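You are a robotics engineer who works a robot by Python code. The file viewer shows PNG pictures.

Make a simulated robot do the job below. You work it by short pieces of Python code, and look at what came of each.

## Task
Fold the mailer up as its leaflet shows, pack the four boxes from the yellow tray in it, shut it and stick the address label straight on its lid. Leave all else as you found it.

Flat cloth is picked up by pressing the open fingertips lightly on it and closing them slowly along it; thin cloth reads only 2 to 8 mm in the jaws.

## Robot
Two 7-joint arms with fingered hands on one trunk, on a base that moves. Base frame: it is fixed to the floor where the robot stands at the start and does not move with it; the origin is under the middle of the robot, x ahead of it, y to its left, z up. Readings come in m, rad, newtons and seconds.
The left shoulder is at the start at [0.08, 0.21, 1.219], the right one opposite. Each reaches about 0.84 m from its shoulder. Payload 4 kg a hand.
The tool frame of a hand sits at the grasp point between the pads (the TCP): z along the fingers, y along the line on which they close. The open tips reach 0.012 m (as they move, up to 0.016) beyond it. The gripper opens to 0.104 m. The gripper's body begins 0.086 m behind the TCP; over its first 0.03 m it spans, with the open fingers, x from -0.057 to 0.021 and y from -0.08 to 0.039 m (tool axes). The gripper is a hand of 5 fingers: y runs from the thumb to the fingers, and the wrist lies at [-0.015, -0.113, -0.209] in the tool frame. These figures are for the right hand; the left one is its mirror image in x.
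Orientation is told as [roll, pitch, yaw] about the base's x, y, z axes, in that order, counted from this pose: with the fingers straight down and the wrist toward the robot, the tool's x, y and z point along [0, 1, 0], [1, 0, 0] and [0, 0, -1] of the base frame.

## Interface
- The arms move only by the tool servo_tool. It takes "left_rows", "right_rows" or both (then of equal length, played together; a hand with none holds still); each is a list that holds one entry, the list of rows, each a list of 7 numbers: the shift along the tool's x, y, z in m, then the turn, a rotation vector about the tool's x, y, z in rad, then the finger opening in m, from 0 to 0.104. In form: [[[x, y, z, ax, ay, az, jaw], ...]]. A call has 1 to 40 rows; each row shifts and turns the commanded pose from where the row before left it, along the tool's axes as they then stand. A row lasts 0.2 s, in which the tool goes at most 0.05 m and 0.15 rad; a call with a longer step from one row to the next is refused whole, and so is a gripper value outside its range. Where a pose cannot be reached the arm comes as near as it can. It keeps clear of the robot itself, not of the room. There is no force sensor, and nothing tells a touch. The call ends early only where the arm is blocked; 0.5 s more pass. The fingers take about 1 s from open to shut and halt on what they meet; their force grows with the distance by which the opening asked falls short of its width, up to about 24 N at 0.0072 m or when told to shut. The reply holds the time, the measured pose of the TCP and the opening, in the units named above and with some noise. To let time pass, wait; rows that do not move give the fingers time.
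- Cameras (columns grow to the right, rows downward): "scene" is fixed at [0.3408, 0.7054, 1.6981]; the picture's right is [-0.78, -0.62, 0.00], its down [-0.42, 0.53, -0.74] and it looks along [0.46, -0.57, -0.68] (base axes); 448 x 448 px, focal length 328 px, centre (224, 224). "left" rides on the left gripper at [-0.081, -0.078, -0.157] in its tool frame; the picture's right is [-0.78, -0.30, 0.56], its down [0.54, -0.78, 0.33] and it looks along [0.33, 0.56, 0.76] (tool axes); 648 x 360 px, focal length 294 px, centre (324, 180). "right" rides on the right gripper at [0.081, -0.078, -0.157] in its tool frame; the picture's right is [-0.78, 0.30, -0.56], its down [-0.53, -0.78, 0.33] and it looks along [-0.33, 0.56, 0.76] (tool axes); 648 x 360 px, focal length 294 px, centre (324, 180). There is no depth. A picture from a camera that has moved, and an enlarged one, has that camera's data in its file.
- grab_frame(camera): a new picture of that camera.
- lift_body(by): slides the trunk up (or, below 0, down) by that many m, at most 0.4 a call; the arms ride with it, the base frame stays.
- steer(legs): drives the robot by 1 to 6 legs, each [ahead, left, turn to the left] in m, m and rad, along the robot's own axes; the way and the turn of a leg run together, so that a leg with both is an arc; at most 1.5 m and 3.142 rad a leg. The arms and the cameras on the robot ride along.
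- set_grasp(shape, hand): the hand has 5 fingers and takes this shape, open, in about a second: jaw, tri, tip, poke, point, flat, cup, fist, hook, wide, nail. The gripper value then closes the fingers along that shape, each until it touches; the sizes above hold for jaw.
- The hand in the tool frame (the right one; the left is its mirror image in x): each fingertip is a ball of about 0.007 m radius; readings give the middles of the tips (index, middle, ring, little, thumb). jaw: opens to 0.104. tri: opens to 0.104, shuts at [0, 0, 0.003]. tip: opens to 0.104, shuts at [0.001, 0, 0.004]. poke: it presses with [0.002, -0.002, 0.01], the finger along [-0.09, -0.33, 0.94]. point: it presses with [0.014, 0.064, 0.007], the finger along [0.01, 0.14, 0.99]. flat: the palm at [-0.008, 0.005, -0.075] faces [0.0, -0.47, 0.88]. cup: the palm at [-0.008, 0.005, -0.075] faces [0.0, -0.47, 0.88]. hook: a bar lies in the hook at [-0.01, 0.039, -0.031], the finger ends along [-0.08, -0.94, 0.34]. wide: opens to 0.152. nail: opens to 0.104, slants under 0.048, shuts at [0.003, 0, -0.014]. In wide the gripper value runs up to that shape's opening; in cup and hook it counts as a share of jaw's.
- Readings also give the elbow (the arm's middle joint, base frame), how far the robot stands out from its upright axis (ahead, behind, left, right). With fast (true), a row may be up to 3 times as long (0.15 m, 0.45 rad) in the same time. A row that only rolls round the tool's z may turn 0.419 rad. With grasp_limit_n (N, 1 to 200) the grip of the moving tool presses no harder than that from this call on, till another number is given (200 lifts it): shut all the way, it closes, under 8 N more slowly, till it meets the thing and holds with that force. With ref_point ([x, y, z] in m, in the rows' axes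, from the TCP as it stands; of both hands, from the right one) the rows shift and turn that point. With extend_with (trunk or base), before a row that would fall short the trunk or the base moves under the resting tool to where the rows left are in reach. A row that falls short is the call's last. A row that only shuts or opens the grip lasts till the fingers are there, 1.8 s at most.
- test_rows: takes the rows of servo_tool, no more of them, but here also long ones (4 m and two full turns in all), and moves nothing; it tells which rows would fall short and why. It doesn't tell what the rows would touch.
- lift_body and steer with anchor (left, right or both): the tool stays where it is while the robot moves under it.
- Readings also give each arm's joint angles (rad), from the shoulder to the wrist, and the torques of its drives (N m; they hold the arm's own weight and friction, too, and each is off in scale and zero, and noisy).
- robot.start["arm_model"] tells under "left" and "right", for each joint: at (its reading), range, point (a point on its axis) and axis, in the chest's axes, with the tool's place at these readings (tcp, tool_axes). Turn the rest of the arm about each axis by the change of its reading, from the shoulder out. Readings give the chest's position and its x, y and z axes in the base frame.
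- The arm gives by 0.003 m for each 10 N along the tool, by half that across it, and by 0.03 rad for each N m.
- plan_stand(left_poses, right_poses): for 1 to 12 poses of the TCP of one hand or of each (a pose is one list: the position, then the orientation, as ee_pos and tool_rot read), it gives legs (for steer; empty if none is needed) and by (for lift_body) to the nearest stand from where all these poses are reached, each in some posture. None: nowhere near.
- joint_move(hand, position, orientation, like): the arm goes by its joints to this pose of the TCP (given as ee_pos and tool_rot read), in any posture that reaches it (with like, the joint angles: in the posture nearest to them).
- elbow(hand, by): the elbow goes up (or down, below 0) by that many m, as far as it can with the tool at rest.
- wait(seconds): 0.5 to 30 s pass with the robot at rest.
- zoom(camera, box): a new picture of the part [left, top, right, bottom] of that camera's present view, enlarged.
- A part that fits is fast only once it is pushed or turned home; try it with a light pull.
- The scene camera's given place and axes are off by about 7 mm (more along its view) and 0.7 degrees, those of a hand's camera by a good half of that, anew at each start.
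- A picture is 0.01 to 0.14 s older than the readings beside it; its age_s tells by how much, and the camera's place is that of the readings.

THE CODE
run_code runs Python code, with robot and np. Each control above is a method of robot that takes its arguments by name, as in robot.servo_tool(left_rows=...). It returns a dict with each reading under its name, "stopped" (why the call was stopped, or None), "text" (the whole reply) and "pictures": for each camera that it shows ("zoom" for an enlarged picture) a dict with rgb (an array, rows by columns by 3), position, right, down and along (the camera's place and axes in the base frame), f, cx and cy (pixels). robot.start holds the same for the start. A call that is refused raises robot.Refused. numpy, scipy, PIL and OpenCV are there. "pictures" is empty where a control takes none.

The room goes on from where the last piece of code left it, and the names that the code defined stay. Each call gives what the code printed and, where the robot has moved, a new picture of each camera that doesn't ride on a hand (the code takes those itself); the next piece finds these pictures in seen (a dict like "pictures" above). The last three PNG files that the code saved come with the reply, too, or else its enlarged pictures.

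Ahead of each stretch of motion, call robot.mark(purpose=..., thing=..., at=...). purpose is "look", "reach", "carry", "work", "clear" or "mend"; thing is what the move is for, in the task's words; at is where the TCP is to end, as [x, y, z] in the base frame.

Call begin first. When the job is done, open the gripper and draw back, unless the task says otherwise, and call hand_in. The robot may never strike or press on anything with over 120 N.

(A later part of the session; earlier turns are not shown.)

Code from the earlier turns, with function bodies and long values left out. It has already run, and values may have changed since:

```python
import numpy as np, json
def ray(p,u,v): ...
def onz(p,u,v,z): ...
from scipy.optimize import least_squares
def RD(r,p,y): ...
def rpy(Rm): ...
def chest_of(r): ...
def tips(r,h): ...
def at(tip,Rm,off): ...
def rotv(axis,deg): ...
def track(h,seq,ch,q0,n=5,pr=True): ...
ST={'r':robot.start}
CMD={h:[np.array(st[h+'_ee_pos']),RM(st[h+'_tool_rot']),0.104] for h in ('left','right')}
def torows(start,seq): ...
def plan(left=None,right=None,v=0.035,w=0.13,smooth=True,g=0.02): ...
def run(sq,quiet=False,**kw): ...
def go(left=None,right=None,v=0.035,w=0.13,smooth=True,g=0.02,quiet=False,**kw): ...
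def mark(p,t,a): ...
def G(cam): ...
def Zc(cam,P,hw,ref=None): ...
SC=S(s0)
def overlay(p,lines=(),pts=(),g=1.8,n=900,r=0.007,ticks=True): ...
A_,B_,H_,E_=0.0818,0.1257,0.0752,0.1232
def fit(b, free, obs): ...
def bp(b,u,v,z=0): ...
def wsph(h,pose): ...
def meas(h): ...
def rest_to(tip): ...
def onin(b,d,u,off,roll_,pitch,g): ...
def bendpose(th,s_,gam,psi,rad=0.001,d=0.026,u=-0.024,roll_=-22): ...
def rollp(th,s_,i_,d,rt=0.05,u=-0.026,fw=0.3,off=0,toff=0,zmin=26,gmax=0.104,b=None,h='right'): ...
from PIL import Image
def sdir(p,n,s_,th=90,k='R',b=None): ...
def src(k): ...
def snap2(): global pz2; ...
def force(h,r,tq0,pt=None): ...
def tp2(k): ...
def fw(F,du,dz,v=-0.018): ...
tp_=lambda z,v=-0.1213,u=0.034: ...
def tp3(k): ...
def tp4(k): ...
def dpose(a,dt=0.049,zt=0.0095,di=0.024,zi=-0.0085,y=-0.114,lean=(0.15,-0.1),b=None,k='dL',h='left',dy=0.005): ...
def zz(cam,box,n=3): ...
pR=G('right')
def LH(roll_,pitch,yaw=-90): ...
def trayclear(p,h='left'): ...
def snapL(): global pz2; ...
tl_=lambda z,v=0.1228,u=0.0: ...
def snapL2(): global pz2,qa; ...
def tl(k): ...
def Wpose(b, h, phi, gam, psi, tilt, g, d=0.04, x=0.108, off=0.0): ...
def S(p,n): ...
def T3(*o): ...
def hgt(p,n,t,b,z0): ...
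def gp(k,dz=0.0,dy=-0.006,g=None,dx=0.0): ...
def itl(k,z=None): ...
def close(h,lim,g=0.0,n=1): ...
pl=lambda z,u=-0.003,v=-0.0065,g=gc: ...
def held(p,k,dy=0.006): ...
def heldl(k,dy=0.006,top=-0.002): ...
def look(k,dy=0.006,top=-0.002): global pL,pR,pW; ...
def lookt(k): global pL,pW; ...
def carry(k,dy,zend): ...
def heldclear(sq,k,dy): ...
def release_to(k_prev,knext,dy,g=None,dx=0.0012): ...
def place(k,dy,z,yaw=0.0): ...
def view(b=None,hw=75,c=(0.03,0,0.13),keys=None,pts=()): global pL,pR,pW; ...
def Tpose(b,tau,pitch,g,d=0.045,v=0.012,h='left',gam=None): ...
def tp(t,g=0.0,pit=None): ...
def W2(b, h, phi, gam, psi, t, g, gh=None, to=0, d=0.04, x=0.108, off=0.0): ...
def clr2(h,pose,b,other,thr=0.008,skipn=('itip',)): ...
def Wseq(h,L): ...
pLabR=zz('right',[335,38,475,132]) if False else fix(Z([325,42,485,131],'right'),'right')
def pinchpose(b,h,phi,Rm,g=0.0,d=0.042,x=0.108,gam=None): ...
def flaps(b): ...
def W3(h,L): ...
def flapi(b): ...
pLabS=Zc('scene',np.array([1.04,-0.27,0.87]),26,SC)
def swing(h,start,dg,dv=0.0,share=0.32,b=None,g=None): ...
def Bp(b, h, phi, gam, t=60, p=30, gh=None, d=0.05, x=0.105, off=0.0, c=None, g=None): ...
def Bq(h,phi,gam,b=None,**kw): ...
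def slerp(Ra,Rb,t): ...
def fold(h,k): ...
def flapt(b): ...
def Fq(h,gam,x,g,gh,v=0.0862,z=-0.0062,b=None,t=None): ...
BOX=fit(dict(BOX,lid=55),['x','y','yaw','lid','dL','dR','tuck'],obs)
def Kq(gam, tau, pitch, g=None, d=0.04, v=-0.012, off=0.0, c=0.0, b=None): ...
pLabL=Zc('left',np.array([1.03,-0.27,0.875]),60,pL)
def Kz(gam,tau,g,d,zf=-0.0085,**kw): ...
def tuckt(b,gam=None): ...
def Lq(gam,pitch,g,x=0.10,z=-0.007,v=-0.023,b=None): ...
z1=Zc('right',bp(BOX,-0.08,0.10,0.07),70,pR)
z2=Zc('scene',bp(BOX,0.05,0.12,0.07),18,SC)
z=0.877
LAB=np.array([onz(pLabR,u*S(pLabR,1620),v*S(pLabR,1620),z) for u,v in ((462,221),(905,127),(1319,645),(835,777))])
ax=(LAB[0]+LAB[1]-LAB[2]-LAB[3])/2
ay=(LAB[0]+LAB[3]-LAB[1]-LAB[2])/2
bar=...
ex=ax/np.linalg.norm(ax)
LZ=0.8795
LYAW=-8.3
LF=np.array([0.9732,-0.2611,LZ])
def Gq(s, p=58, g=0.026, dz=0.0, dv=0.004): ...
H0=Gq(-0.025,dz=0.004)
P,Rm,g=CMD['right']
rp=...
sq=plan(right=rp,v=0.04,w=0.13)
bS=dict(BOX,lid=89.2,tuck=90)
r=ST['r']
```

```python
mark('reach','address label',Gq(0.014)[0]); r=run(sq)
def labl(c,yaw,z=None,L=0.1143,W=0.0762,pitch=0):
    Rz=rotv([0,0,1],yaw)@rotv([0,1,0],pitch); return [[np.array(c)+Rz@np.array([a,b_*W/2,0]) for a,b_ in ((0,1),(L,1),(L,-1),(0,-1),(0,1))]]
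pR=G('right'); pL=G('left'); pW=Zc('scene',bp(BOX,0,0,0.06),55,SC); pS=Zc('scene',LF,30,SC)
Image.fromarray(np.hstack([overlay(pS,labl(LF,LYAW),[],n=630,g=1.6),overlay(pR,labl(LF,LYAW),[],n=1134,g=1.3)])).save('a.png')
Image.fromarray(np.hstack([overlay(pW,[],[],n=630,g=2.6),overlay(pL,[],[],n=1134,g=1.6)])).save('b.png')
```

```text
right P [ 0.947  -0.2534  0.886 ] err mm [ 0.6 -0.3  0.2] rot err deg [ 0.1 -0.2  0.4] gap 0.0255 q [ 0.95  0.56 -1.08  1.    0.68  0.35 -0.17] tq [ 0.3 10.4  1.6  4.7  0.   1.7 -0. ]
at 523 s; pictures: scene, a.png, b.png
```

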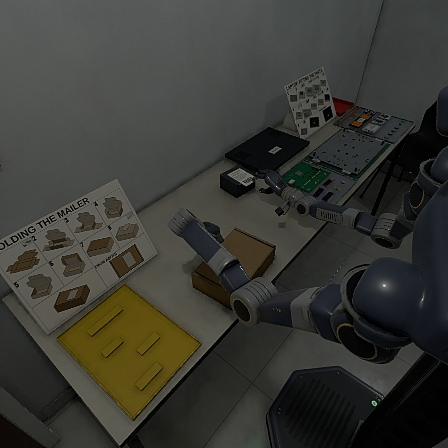

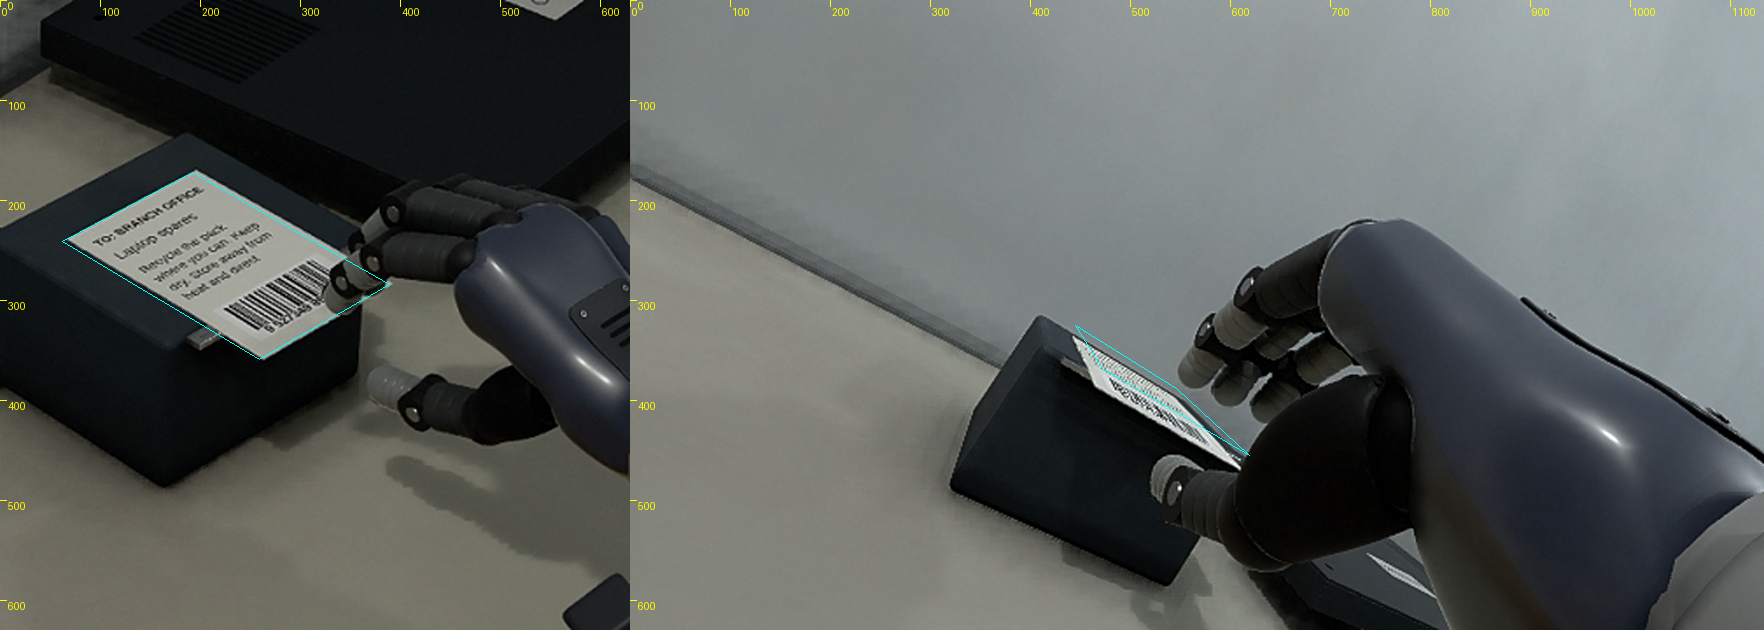

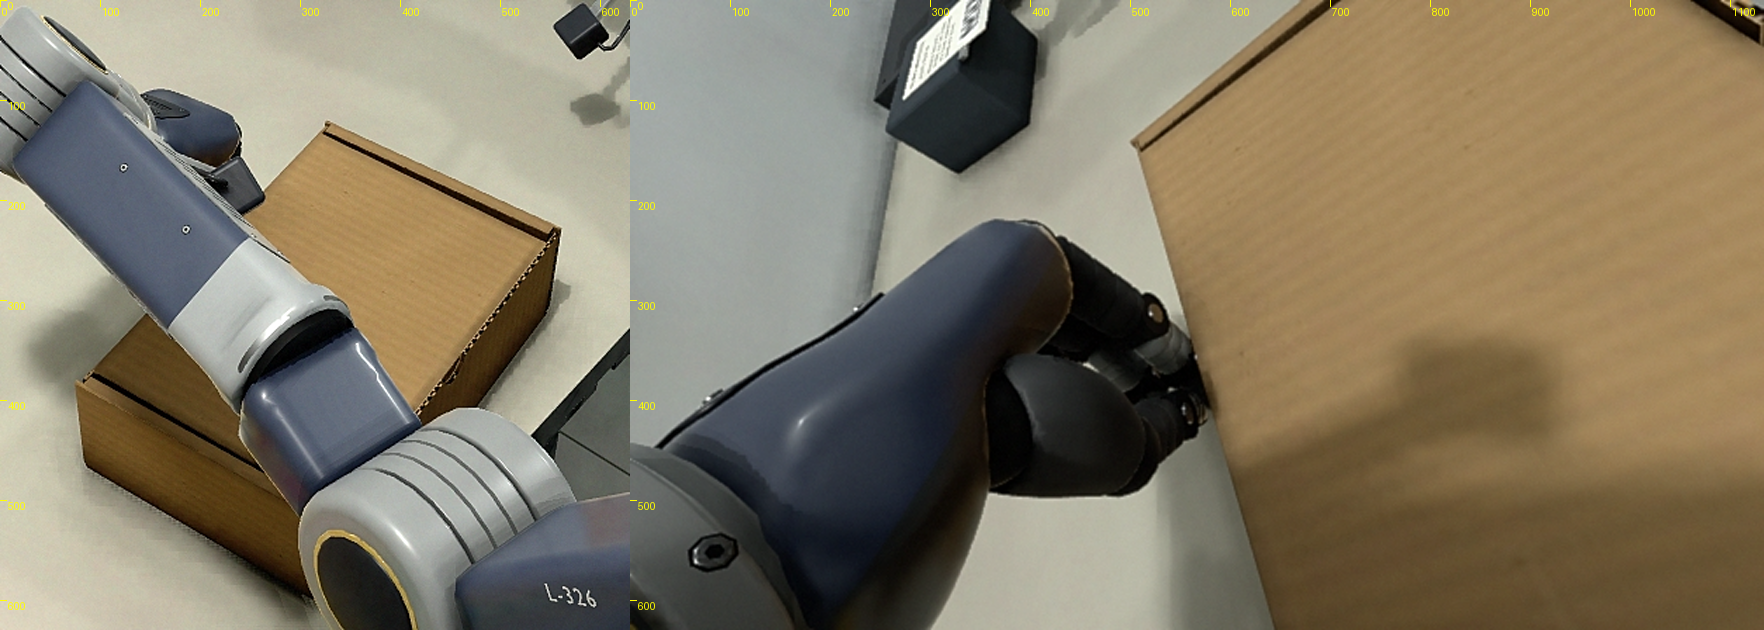

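```python
zR=Zc('right',LF+[0.02,0.01,0],62,pR); Image.fromarray(overlay(zR,[],[],n=1620,g=2.0)).save('a.png')
```

```text
at 523 s; pictures: a.png
```

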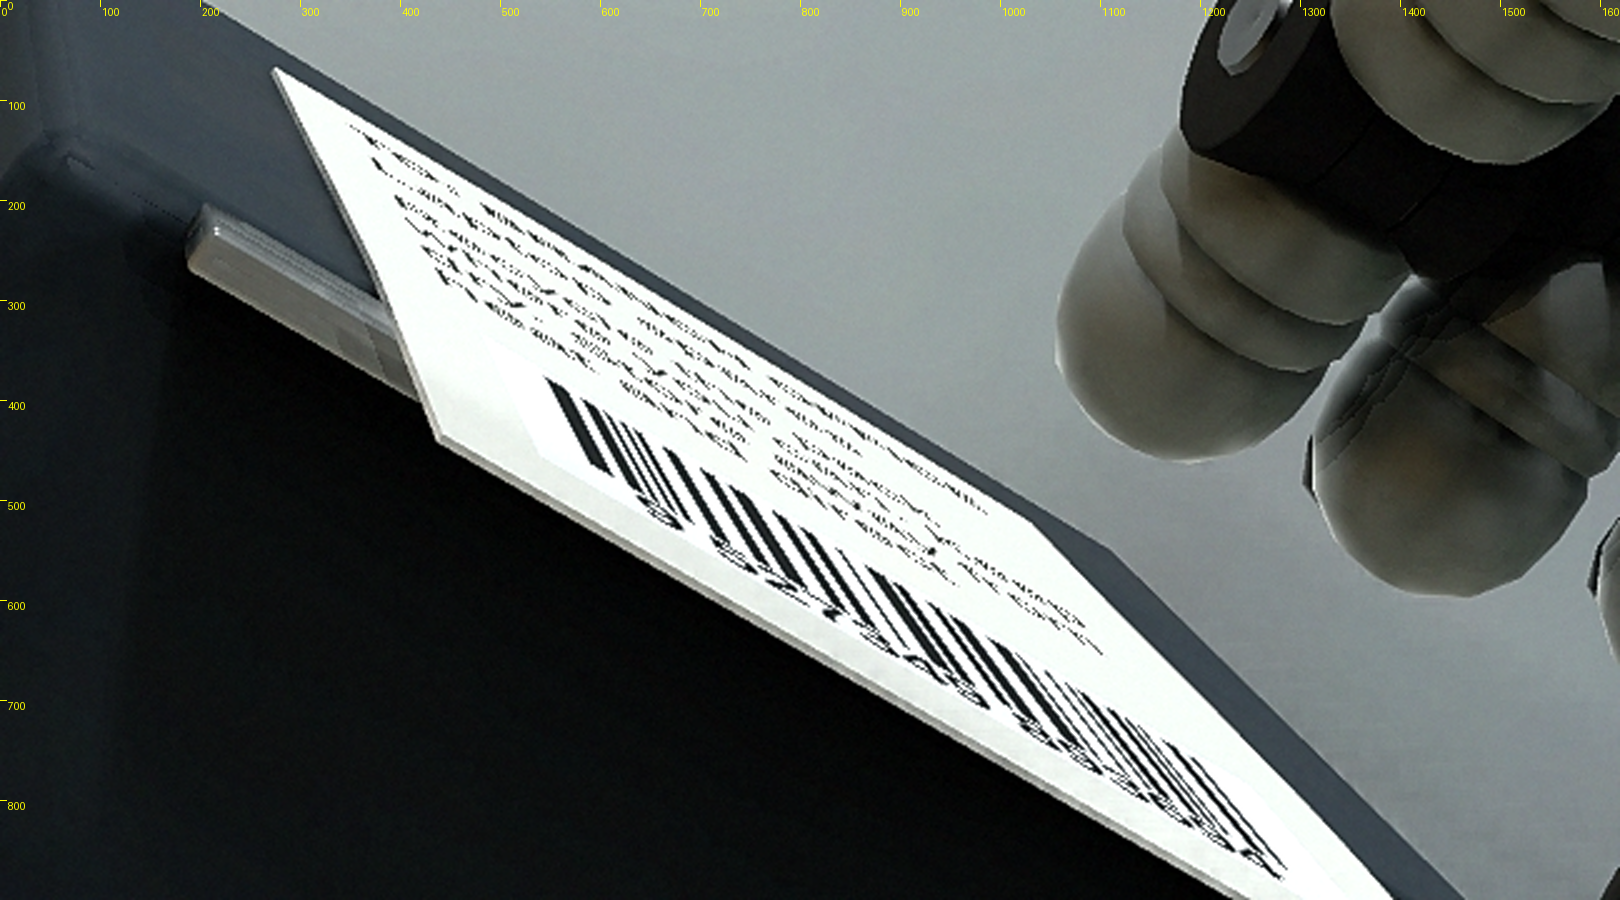

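```python
for a,b_,c,d_ in (((257,457),(462,221),(350,607),(275,68)),((495,331),(905,127),(438,256),(1030,520)),((617,678),(835,777),(853,170),(440,435))):
    T3((pLabS,1000,*a),(zR,1620,*d_)); T3((pLabR,1620,*b_),(zR,1620,*d_))
T3((pLabS,1000,500,645),(zR,1620,215,232))
print(tips(ST['r'],'right'))
Image.fromarray(overlay(zR,[],list(tips(ST['r'],'right')),n=1296,g=2.0)).save('a.png')
```

```text
[ 1.0948 -0.2447  0.8746] [0.0022, 0.0022]
[ 1.0972 -0.2448  0.8735] [0.0011, 0.0011]
[ 1.0844 -0.3211  0.8745] [0.002, 0.002]
[ 1.0862 -0.3213  0.8738] [0.001, 0.001]
[ 0.9813 -0.2278  0.8735] [0.0024, 0.0024]
[ 0.983  -0.2279  0.8724] [0.0014, 0.0014]
[ 1.008  -0.2205  0.8737] [0.003, 0.003]
[[ 0.9615 -0.2487  0.8998]
 [ 0.9586 -0.2659  0.9017]
 [ 0.9541 -0.2811  0.9037]
 [ 0.9436 -0.2965  0.9118]
 [ 0.9385 -0.2524  0.8665]]
at 523 s; pictures: a.png
```

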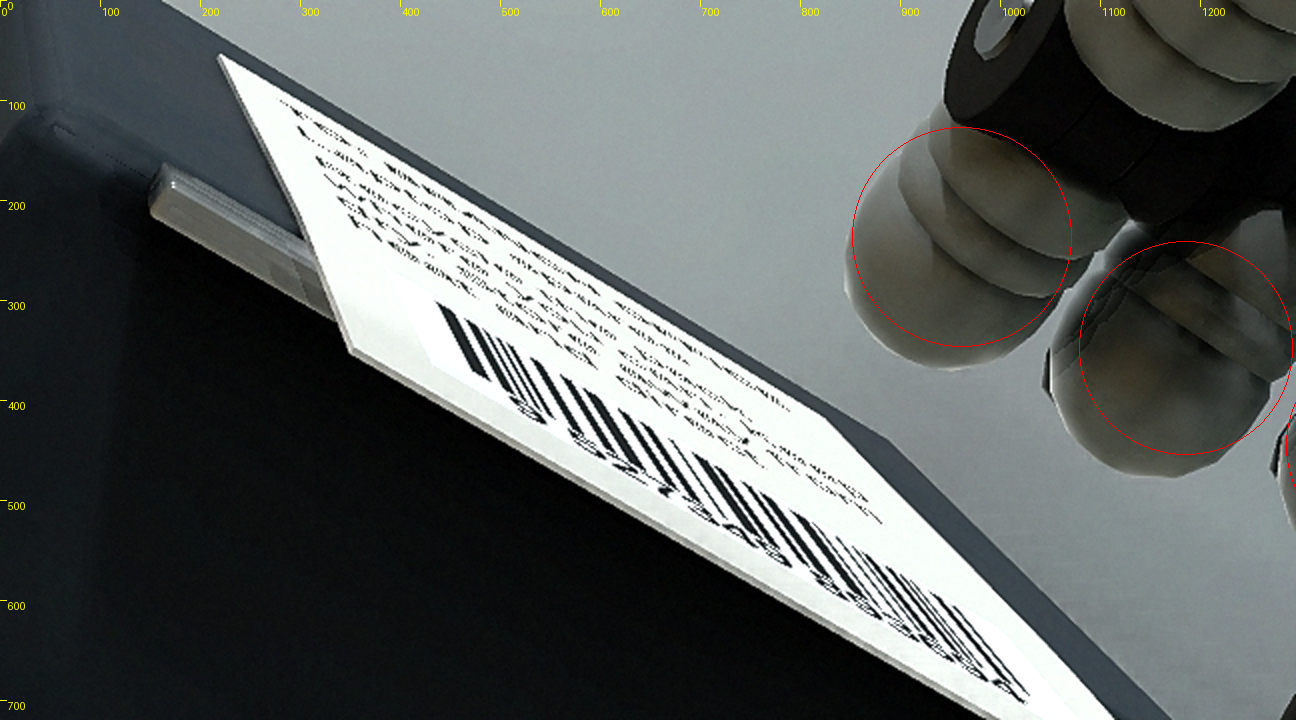

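```python
LF=np.array([0.9755,-0.2649,0.875])
r=go(right=[Gq(-0.008,dz=0.002,g=0.024),Gq(0.013,dz=0.002,g=0.02)],v=0.015)
def lookl(c=None,hw=28):
    global pR,pS
    c=meas('right')[0]+[0.04,0,0] if c is None else c
    pR=G('right'); pS=Zc('scene',c,hw,SC); zR=Zc('right',meas('right')[0]+[0.02,0,-0.005],130,pR)
    Image.fromarray(np.hstack([overlay(pS,[],[],n=630,g=1.8),overlay(zR,[],[],n=1134,g=1.4)])).save('a.png')
lookl()
```

```text
right P [ 0.9858 -0.2613  0.8813] err mm [-0.5  1.1  2. ] rot err deg [ 0.1 -0.2  0.4] gap 0.02 q [ 0.77  0.69 -1.03  0.76  0.73  0.44 -0.1 ] tq [ 0.4 12.7  1.8  4.4  0.1  1.7 -0. ]
at 524 s; pictures: scene, a.png
```

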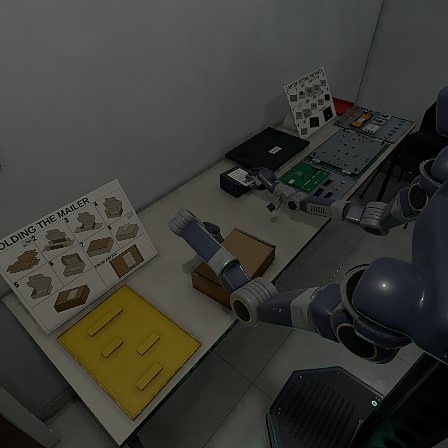

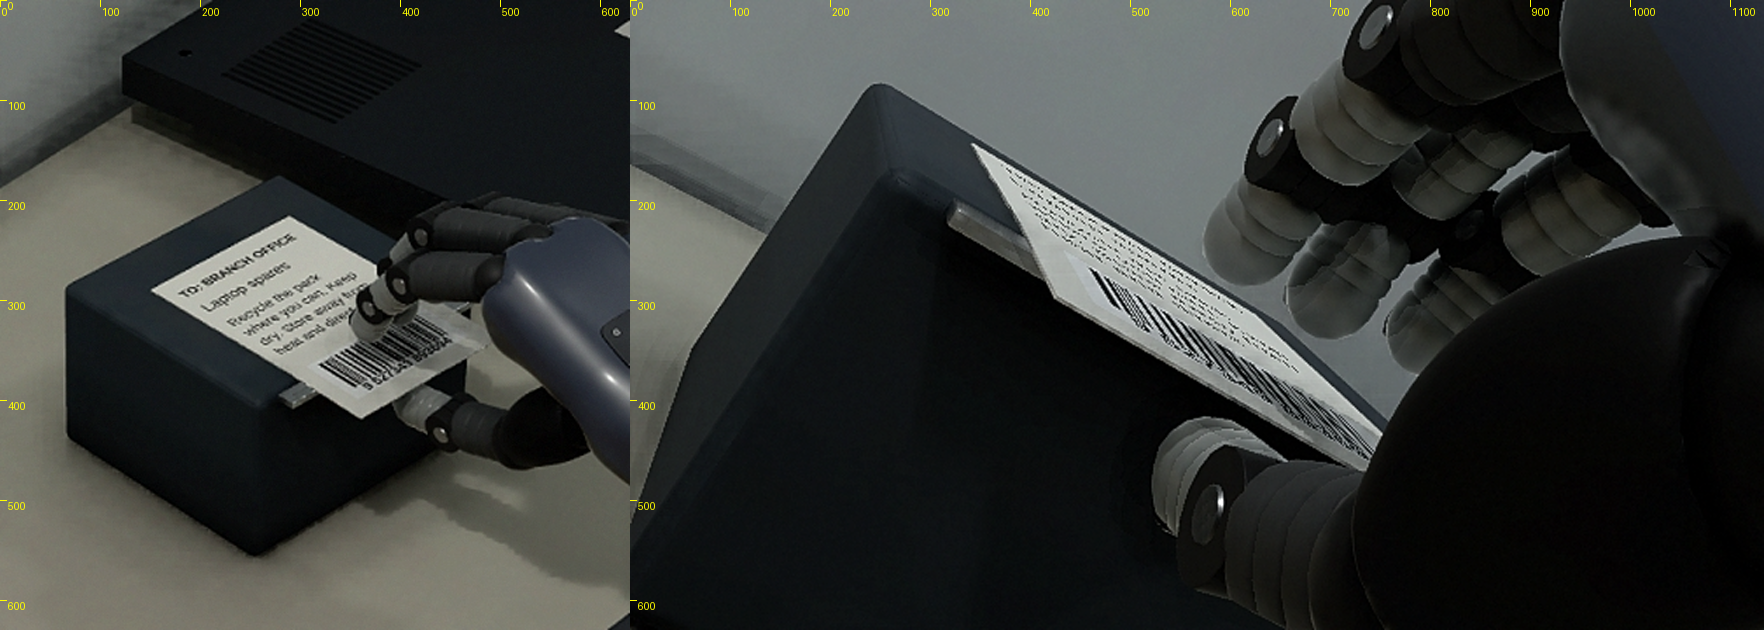

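```python
TQ0=ST['r']['right_joint torques']
r=close('right',10,0.0); lookl()
```

```text
gap 0.0008 [[0.0058, 0.0064, 0.0032], [-0.0108, 0.0058, 0.0045], [-0.0278, 0.0033, 0.0014], [-0.0427, 0.0021, -0.0116], [0.0008, -0.0069, 0.0024]] [0.     0.0008 0.0016]
at 526 s; pictures: scene, a.png
```

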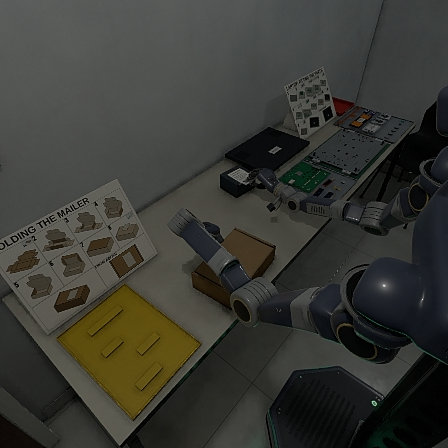

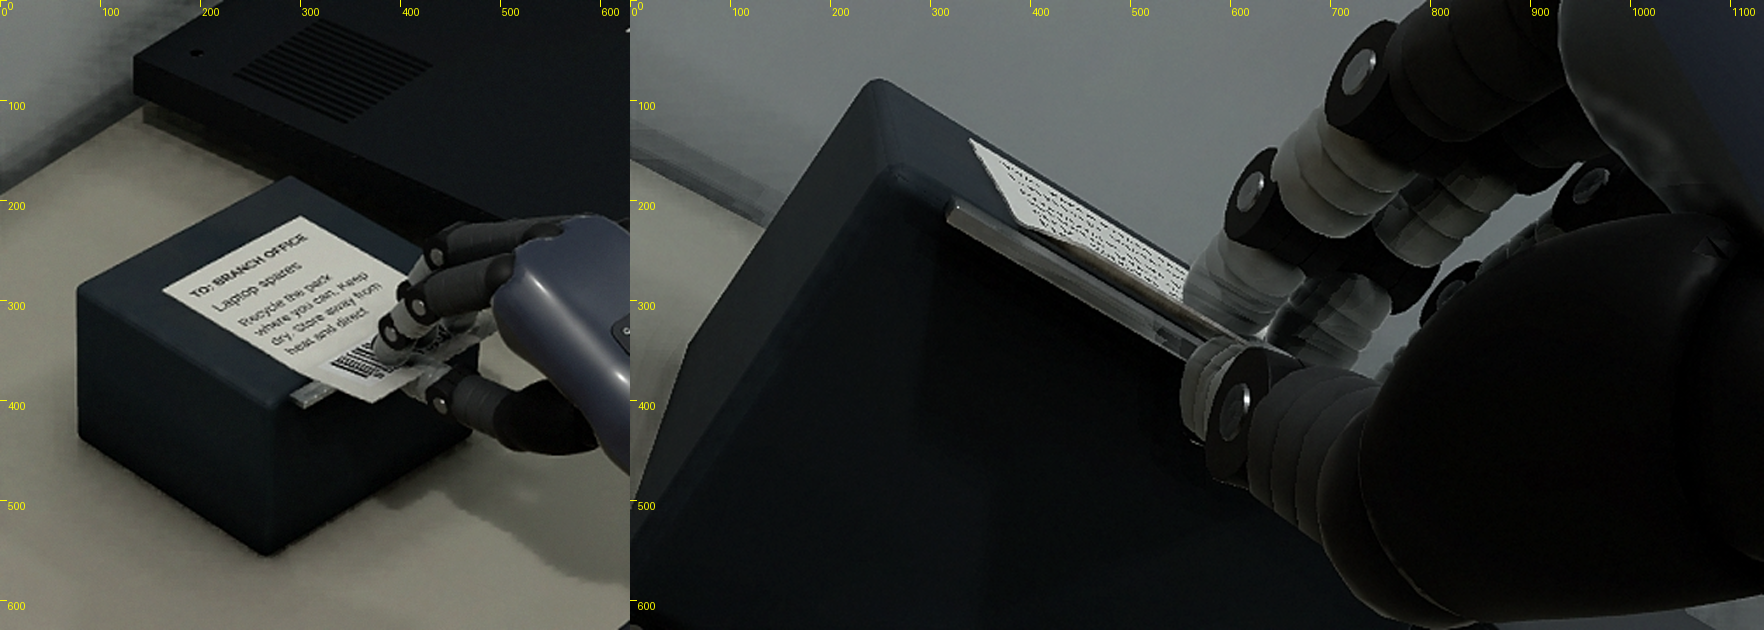

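```python
mark('work','address label',Gq(0.026,p=66,dz=0.06)[0])
r=go(right=[Gq(0.015,p=59,g=0,dz=0.012),Gq(0.019,p=61,g=0,dz=0.028)],v=0.008)
print(r['right_fingertips'],force('right',r,TQ0)); lookl()
```

```text
right P [ 0.9926 -0.2624  0.9061] err mm [0.5 0.9 1. ] rot err deg [ 0.2  0.1 -0. ] gap 0.0002 q [ 0.76  0.7  -1.    0.78  0.73  0.44 -0.12] tq [ 0.2 13.4  1.7  4.2  0.   1.8  0. ]
[[0.0055, 0.0053, 0.0033], [-0.0105, 0.0053, 0.004], [-0.0269, 0.0, -0.0016], [-0.0427, 0.0021, -0.0116], [0.0, -0.005, 0.0023]] (array([-3.6,  0.6,  0.6]), array([0.1792]))
at 528 s; pictures: scene, a.png
```

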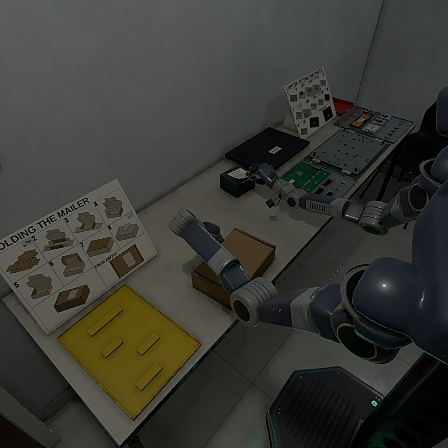

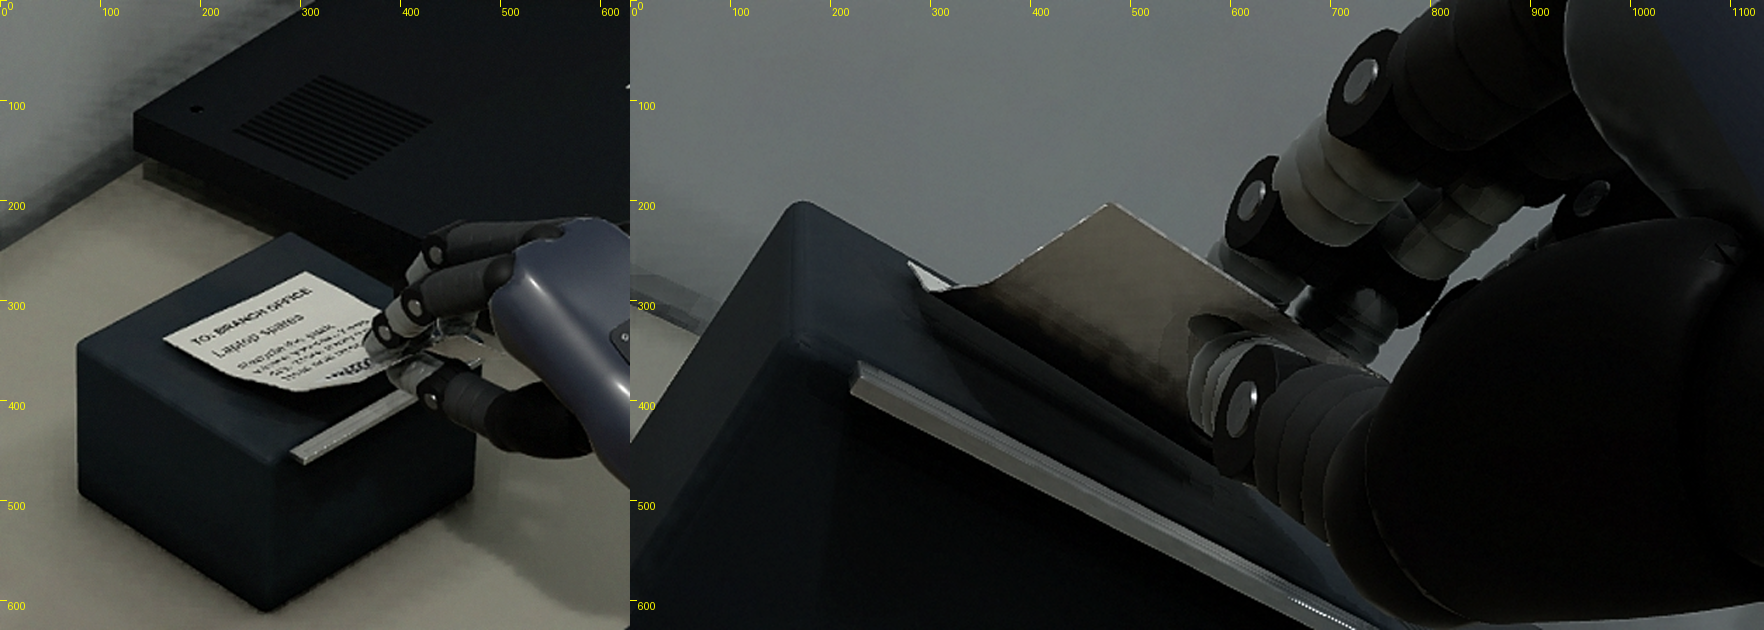

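```python
r=go(right=[Gq(0.023,p=65,g=0,dz=0.048),Gq(0.02,p=70,g=0,dz=0.075)],v=0.012)
print(r['right_fingertips']); lookl(hw=32)
```

```text
right P [ 0.9911 -0.2628  0.9522] err mm [-1.7  0.6  0.5] rot err deg [ 0.2 -0.1 -0. ] gap 0.0002 q [ 0.76  0.7  -0.99  0.81  0.7   0.57 -0.1 ] tq [-0.  14.   1.4  4.2  0.   1.9  0. ]
[[0.0055, 0.0053, 0.0033], [-0.0105, 0.0053, 0.004], [-0.0269, 0.0, -0.0016], [-0.0427, 0.0021, -0.0116], [0.0, -0.005, 0.0023]]
at 529 s; pictures: scene, a.png
```

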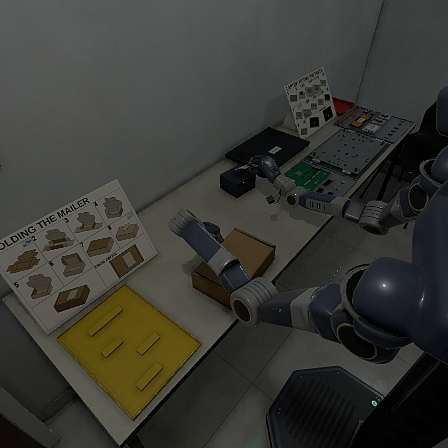

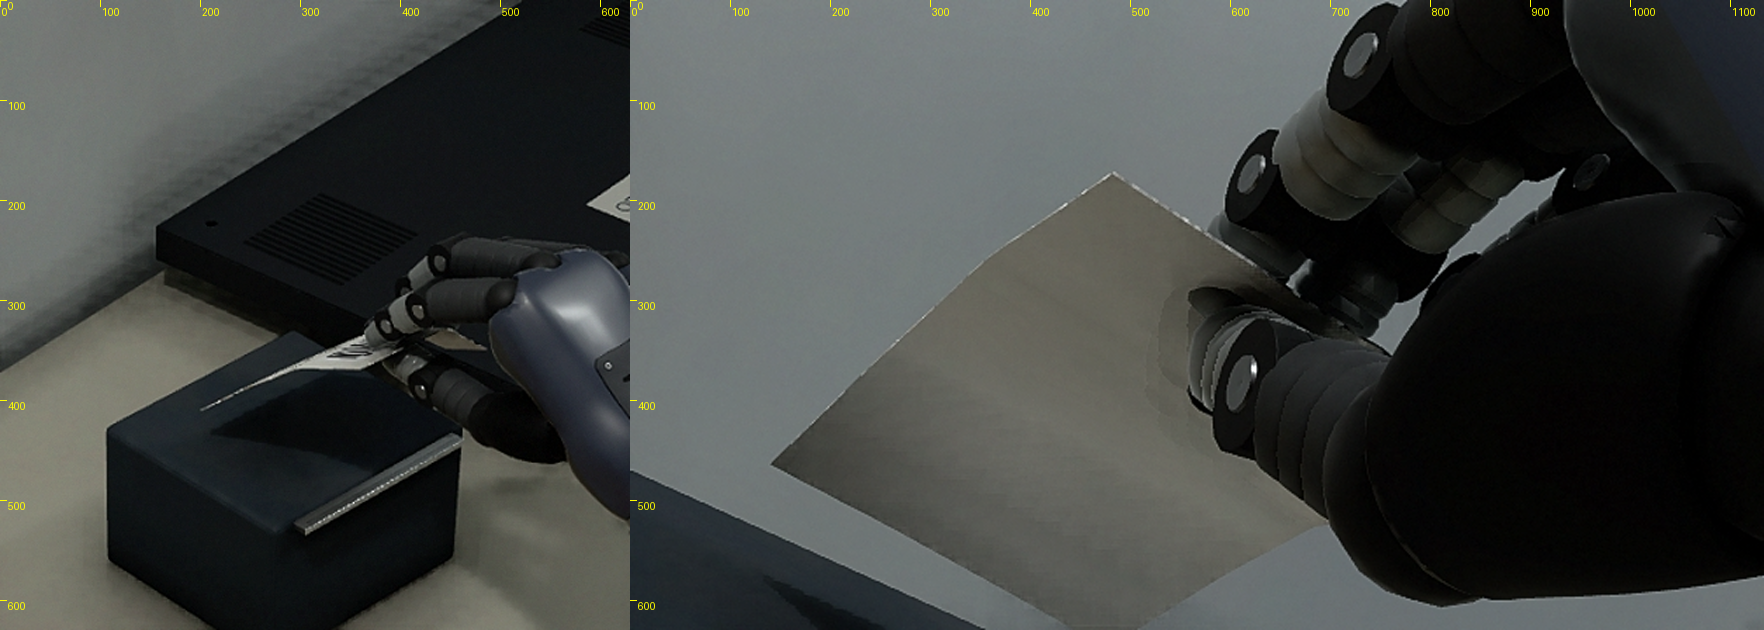

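```python
Pt=meas('right')[0]
pS=Zc('scene',Pt+[0.035,0,-0.02],22,SC); pR=G('right'); zR=Zc('right',Pt+[0.03,0,-0.025],150,pR)
Image.fromarray(overlay(pS,[],[],n=1100,g=2.6)).save('a.png'); Image.fromarray(overlay(zR,[],[],n=1620,g=1.7)).save('b.png')
pW=Zc('scene',bp(BOX,0,0,0.05),52,SC); Image.fromarray(overlay(pW,[],[],n=1300,g=2.6)).save('c.png')
```

```text
at 529 s; pictures: a.png, b.png, c.png
```

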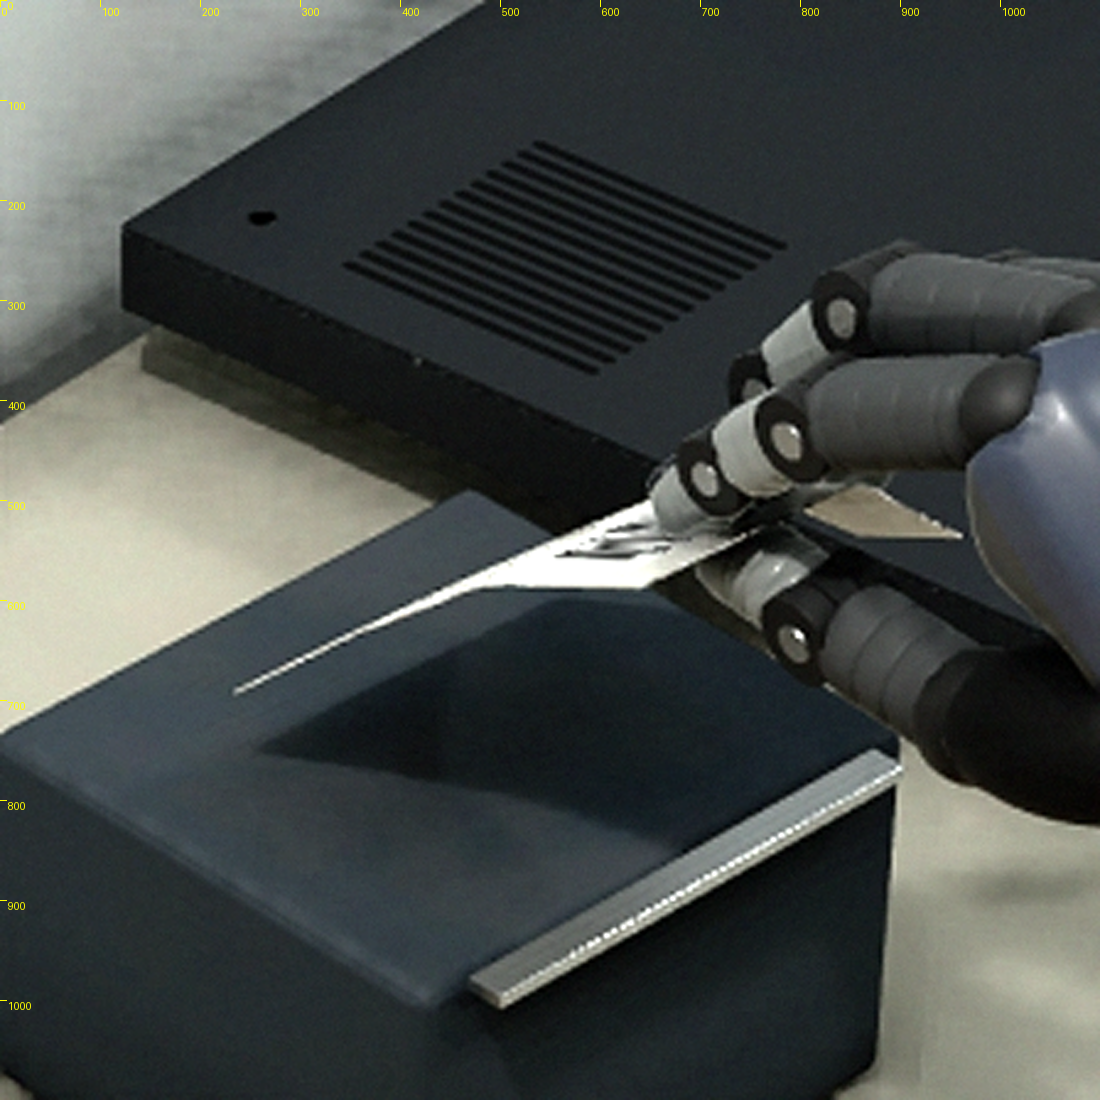

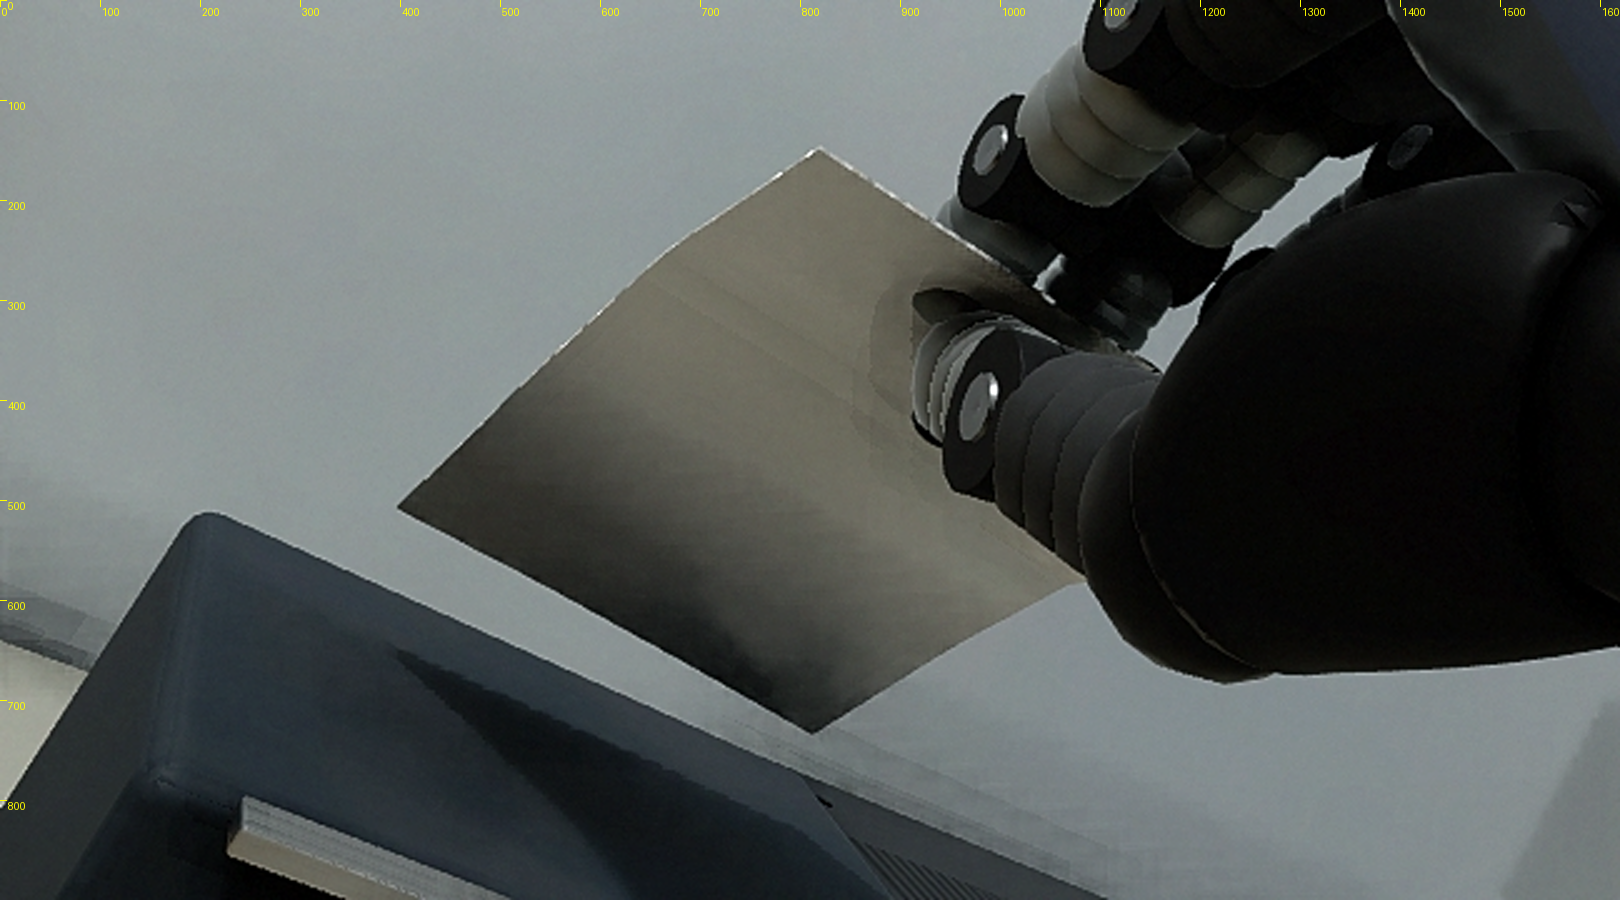

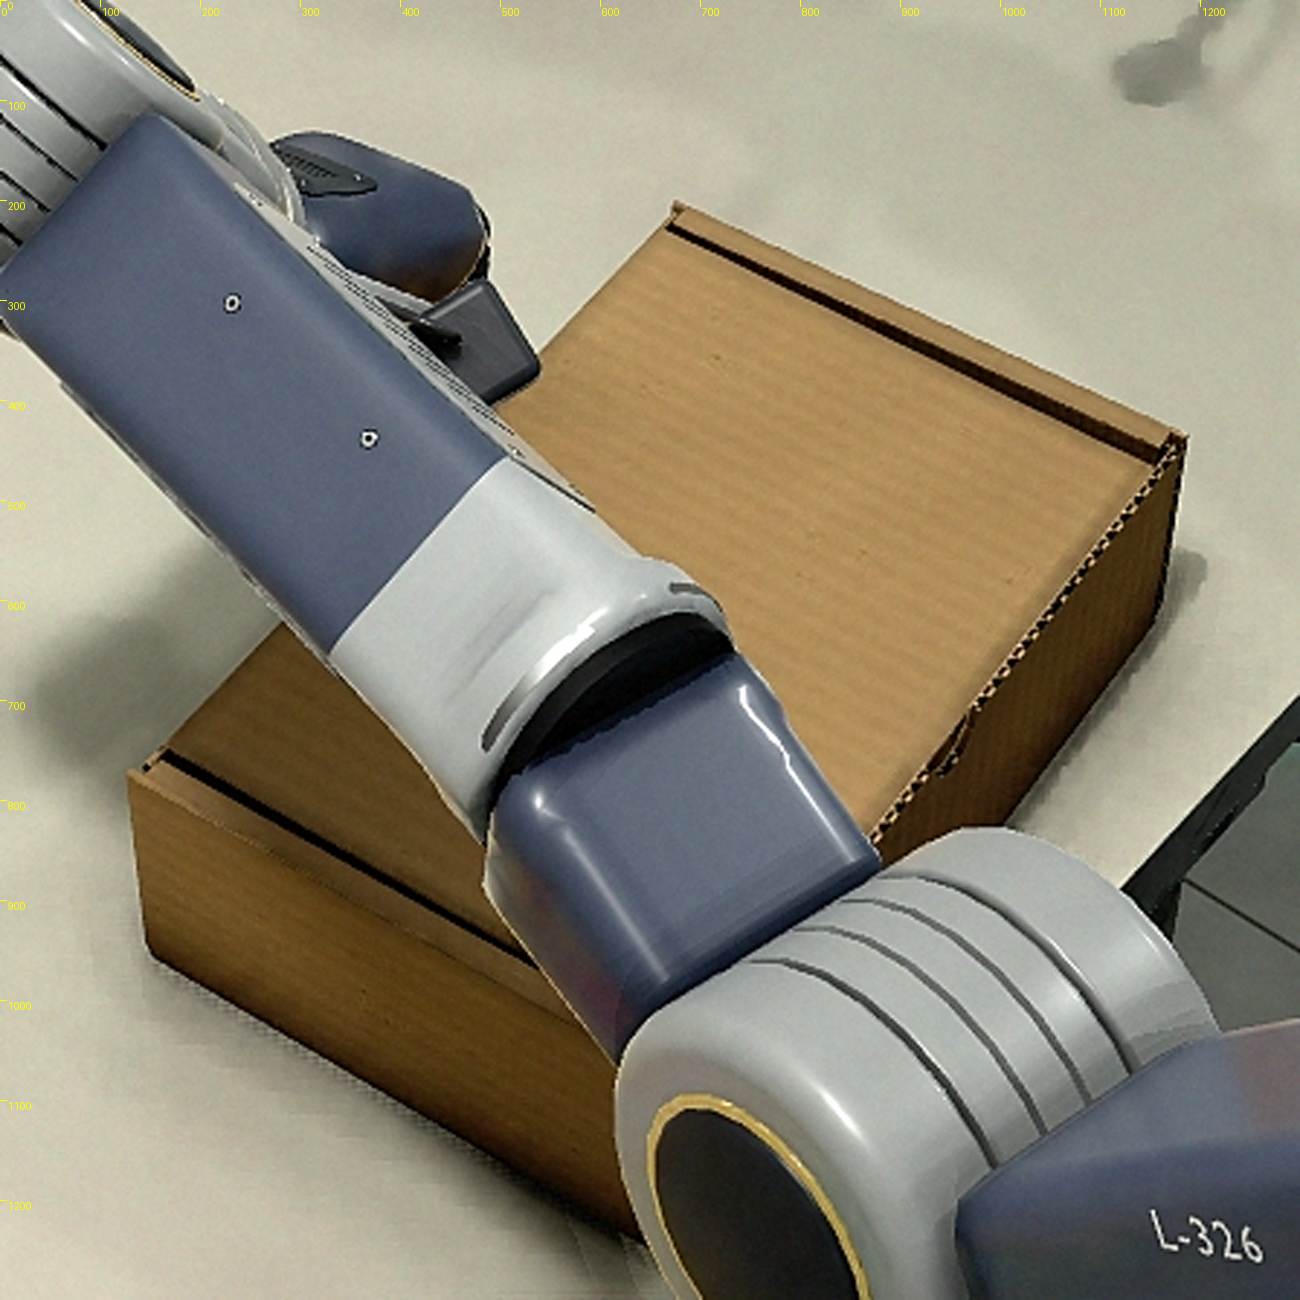

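```python
LL_,LW_=0.1143,0.0762
def labpts(x,s,w):
    # x: near-edge middle (3), yaw, pitch, roll, bends at the three joints
    Rm=rotv([0,0,1],x[3])@rotv([0,1,0],x[4])@rotv([1,0,0],x[5]); P=np.array(x[:3]); seg=LL_/4
    for i in range(4):
        if s<=seg+1e-9: return P+Rm@np.array([s,w,0])
        P=P+Rm@np.array([seg,0,0]); s-=seg; Rm=Rm@rotv([0,1,0],x[6+i]) if i<3 else Rm
def labline(x): 
    ss=np.linspace(0,LL_,5); return [[labpts(x,s,LW_/2) for s in ss]+[labpts(x,s,-LW_/2) for s in ss[::-1]]+[labpts(x,0,LW_/2)]]
def labfit(x0,pts,edges=(),prior=0.05):
    def f(x):
        r=[]
        for p,n,u,v,s,w in pts:
            o,d=ray(p,u*S(p,n),v*S(p,n)); X=labpts(x,s,w*LW_/2); r+=list(((X-o)-d*((X-o)@d))*1000*(0.5 if p['position'][2]>1.6 else 1))
        for p,n,u,v,(s0,w0),(s1,w1) in edges:
            o,d=ray(p,u*S(p,n),v*S(p,n)); A=labpts(x,s0,w0*LW_/2); B=labpts(x,s1,w1*LW_/2); nn=np.cross(B-A,d); r.append((A-o)@nn/np.linalg.norm(nn)*1000)
        return np.r_[r,prior*(x[6:]-np.array(x0[6:]))]
    s=least_squares(f,x0,x_scale=[0.001]*3+[1]*6); print(s.x.round(4),'res',np.abs(s.fun).max().round(2)); return s.x
x0=np.r_[meas('right')[0]+[-0.008,-0.004,0.003],-8,25,0,12,5,2]
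xl=labfit(x0,[(zR,1620,818,147,0,1),(zR,1620,397,507,LL_,1),(zR,1620,815,734,LL_,-1),(pS,1100,642,588,0,1),(pS,1100,234,692,LL_,1),(pS,1100,480,588,LL_/4,1)],[(zR,1620,1060,305,(0,1),(0,-1)),(zR,1620,1160,372,(0,1),(0,-1)),(zR,1620,950,648,(LL_/2,-1),(LL_*.75,-1)),(zR,1620,520,388,(LL_/2,1),(LL_*.75,1))])
Pm,Rmm,_=meas('right'); print('far mid',labpts(xl,LL_,0).round(4),'rel',(labpts(xl,LL_,0)-Pm).round(4),'far edge dir',(labpts(xl,LL_,LW_/2)-labpts(xl,LL_,-LW_/2)).round(4),np.degrees(rpy(Rmm)))
obs=[(pW,1300,152,953,'base',A_,B_),(pW,1300,1155,620,'base',-A_,-B_),(pW,1300,680,204,'oR',0.0757,0.0827),(pW,1300,1186,436,'oR',0.0757,-0.0827),(pW,1300,130,773,'oL',0.0757,-0.0827),(pW,1300,668,230,'lid',0,-0.1146),(pW,1300,1152,463,'lid',0.159,-0.1146),(pW,1300,168,749,'lid',0,0.1146)]
BOX=fit(dict(BOX,lid=89.5,tuck=90,Bk=90.3,F=90),['x','y','yaw','lid'],obs)
Image.fromarray(np.hstack([overlay(pS,labline(xl),[],n=630,g=2.4),overlay(zR,labline(xl),[],n=1134,g=1.7)])).save('a.png')
```

```text
[ 0.9845 -0.2657  0.9546 -9.0222 19.9056  3.3317 17.3413  6.3173 -1.8063] res 1.58
far mid [ 1.0753 -0.2783  0.8889] rel [ 0.0842 -0.0155 -0.0633] far edge dir [0.0134 0.0749 0.0042] [  0.5157 -70.0727  -8.8236]
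{'x': 0.7693, 'y': 0.1212, 'yaw': 4.3224, 'lid': 90.211} res mm [1.5 0.9 0.6 1.  1.3 2.1 0.6 1.4]
at 529 s; pictures: a.png
```

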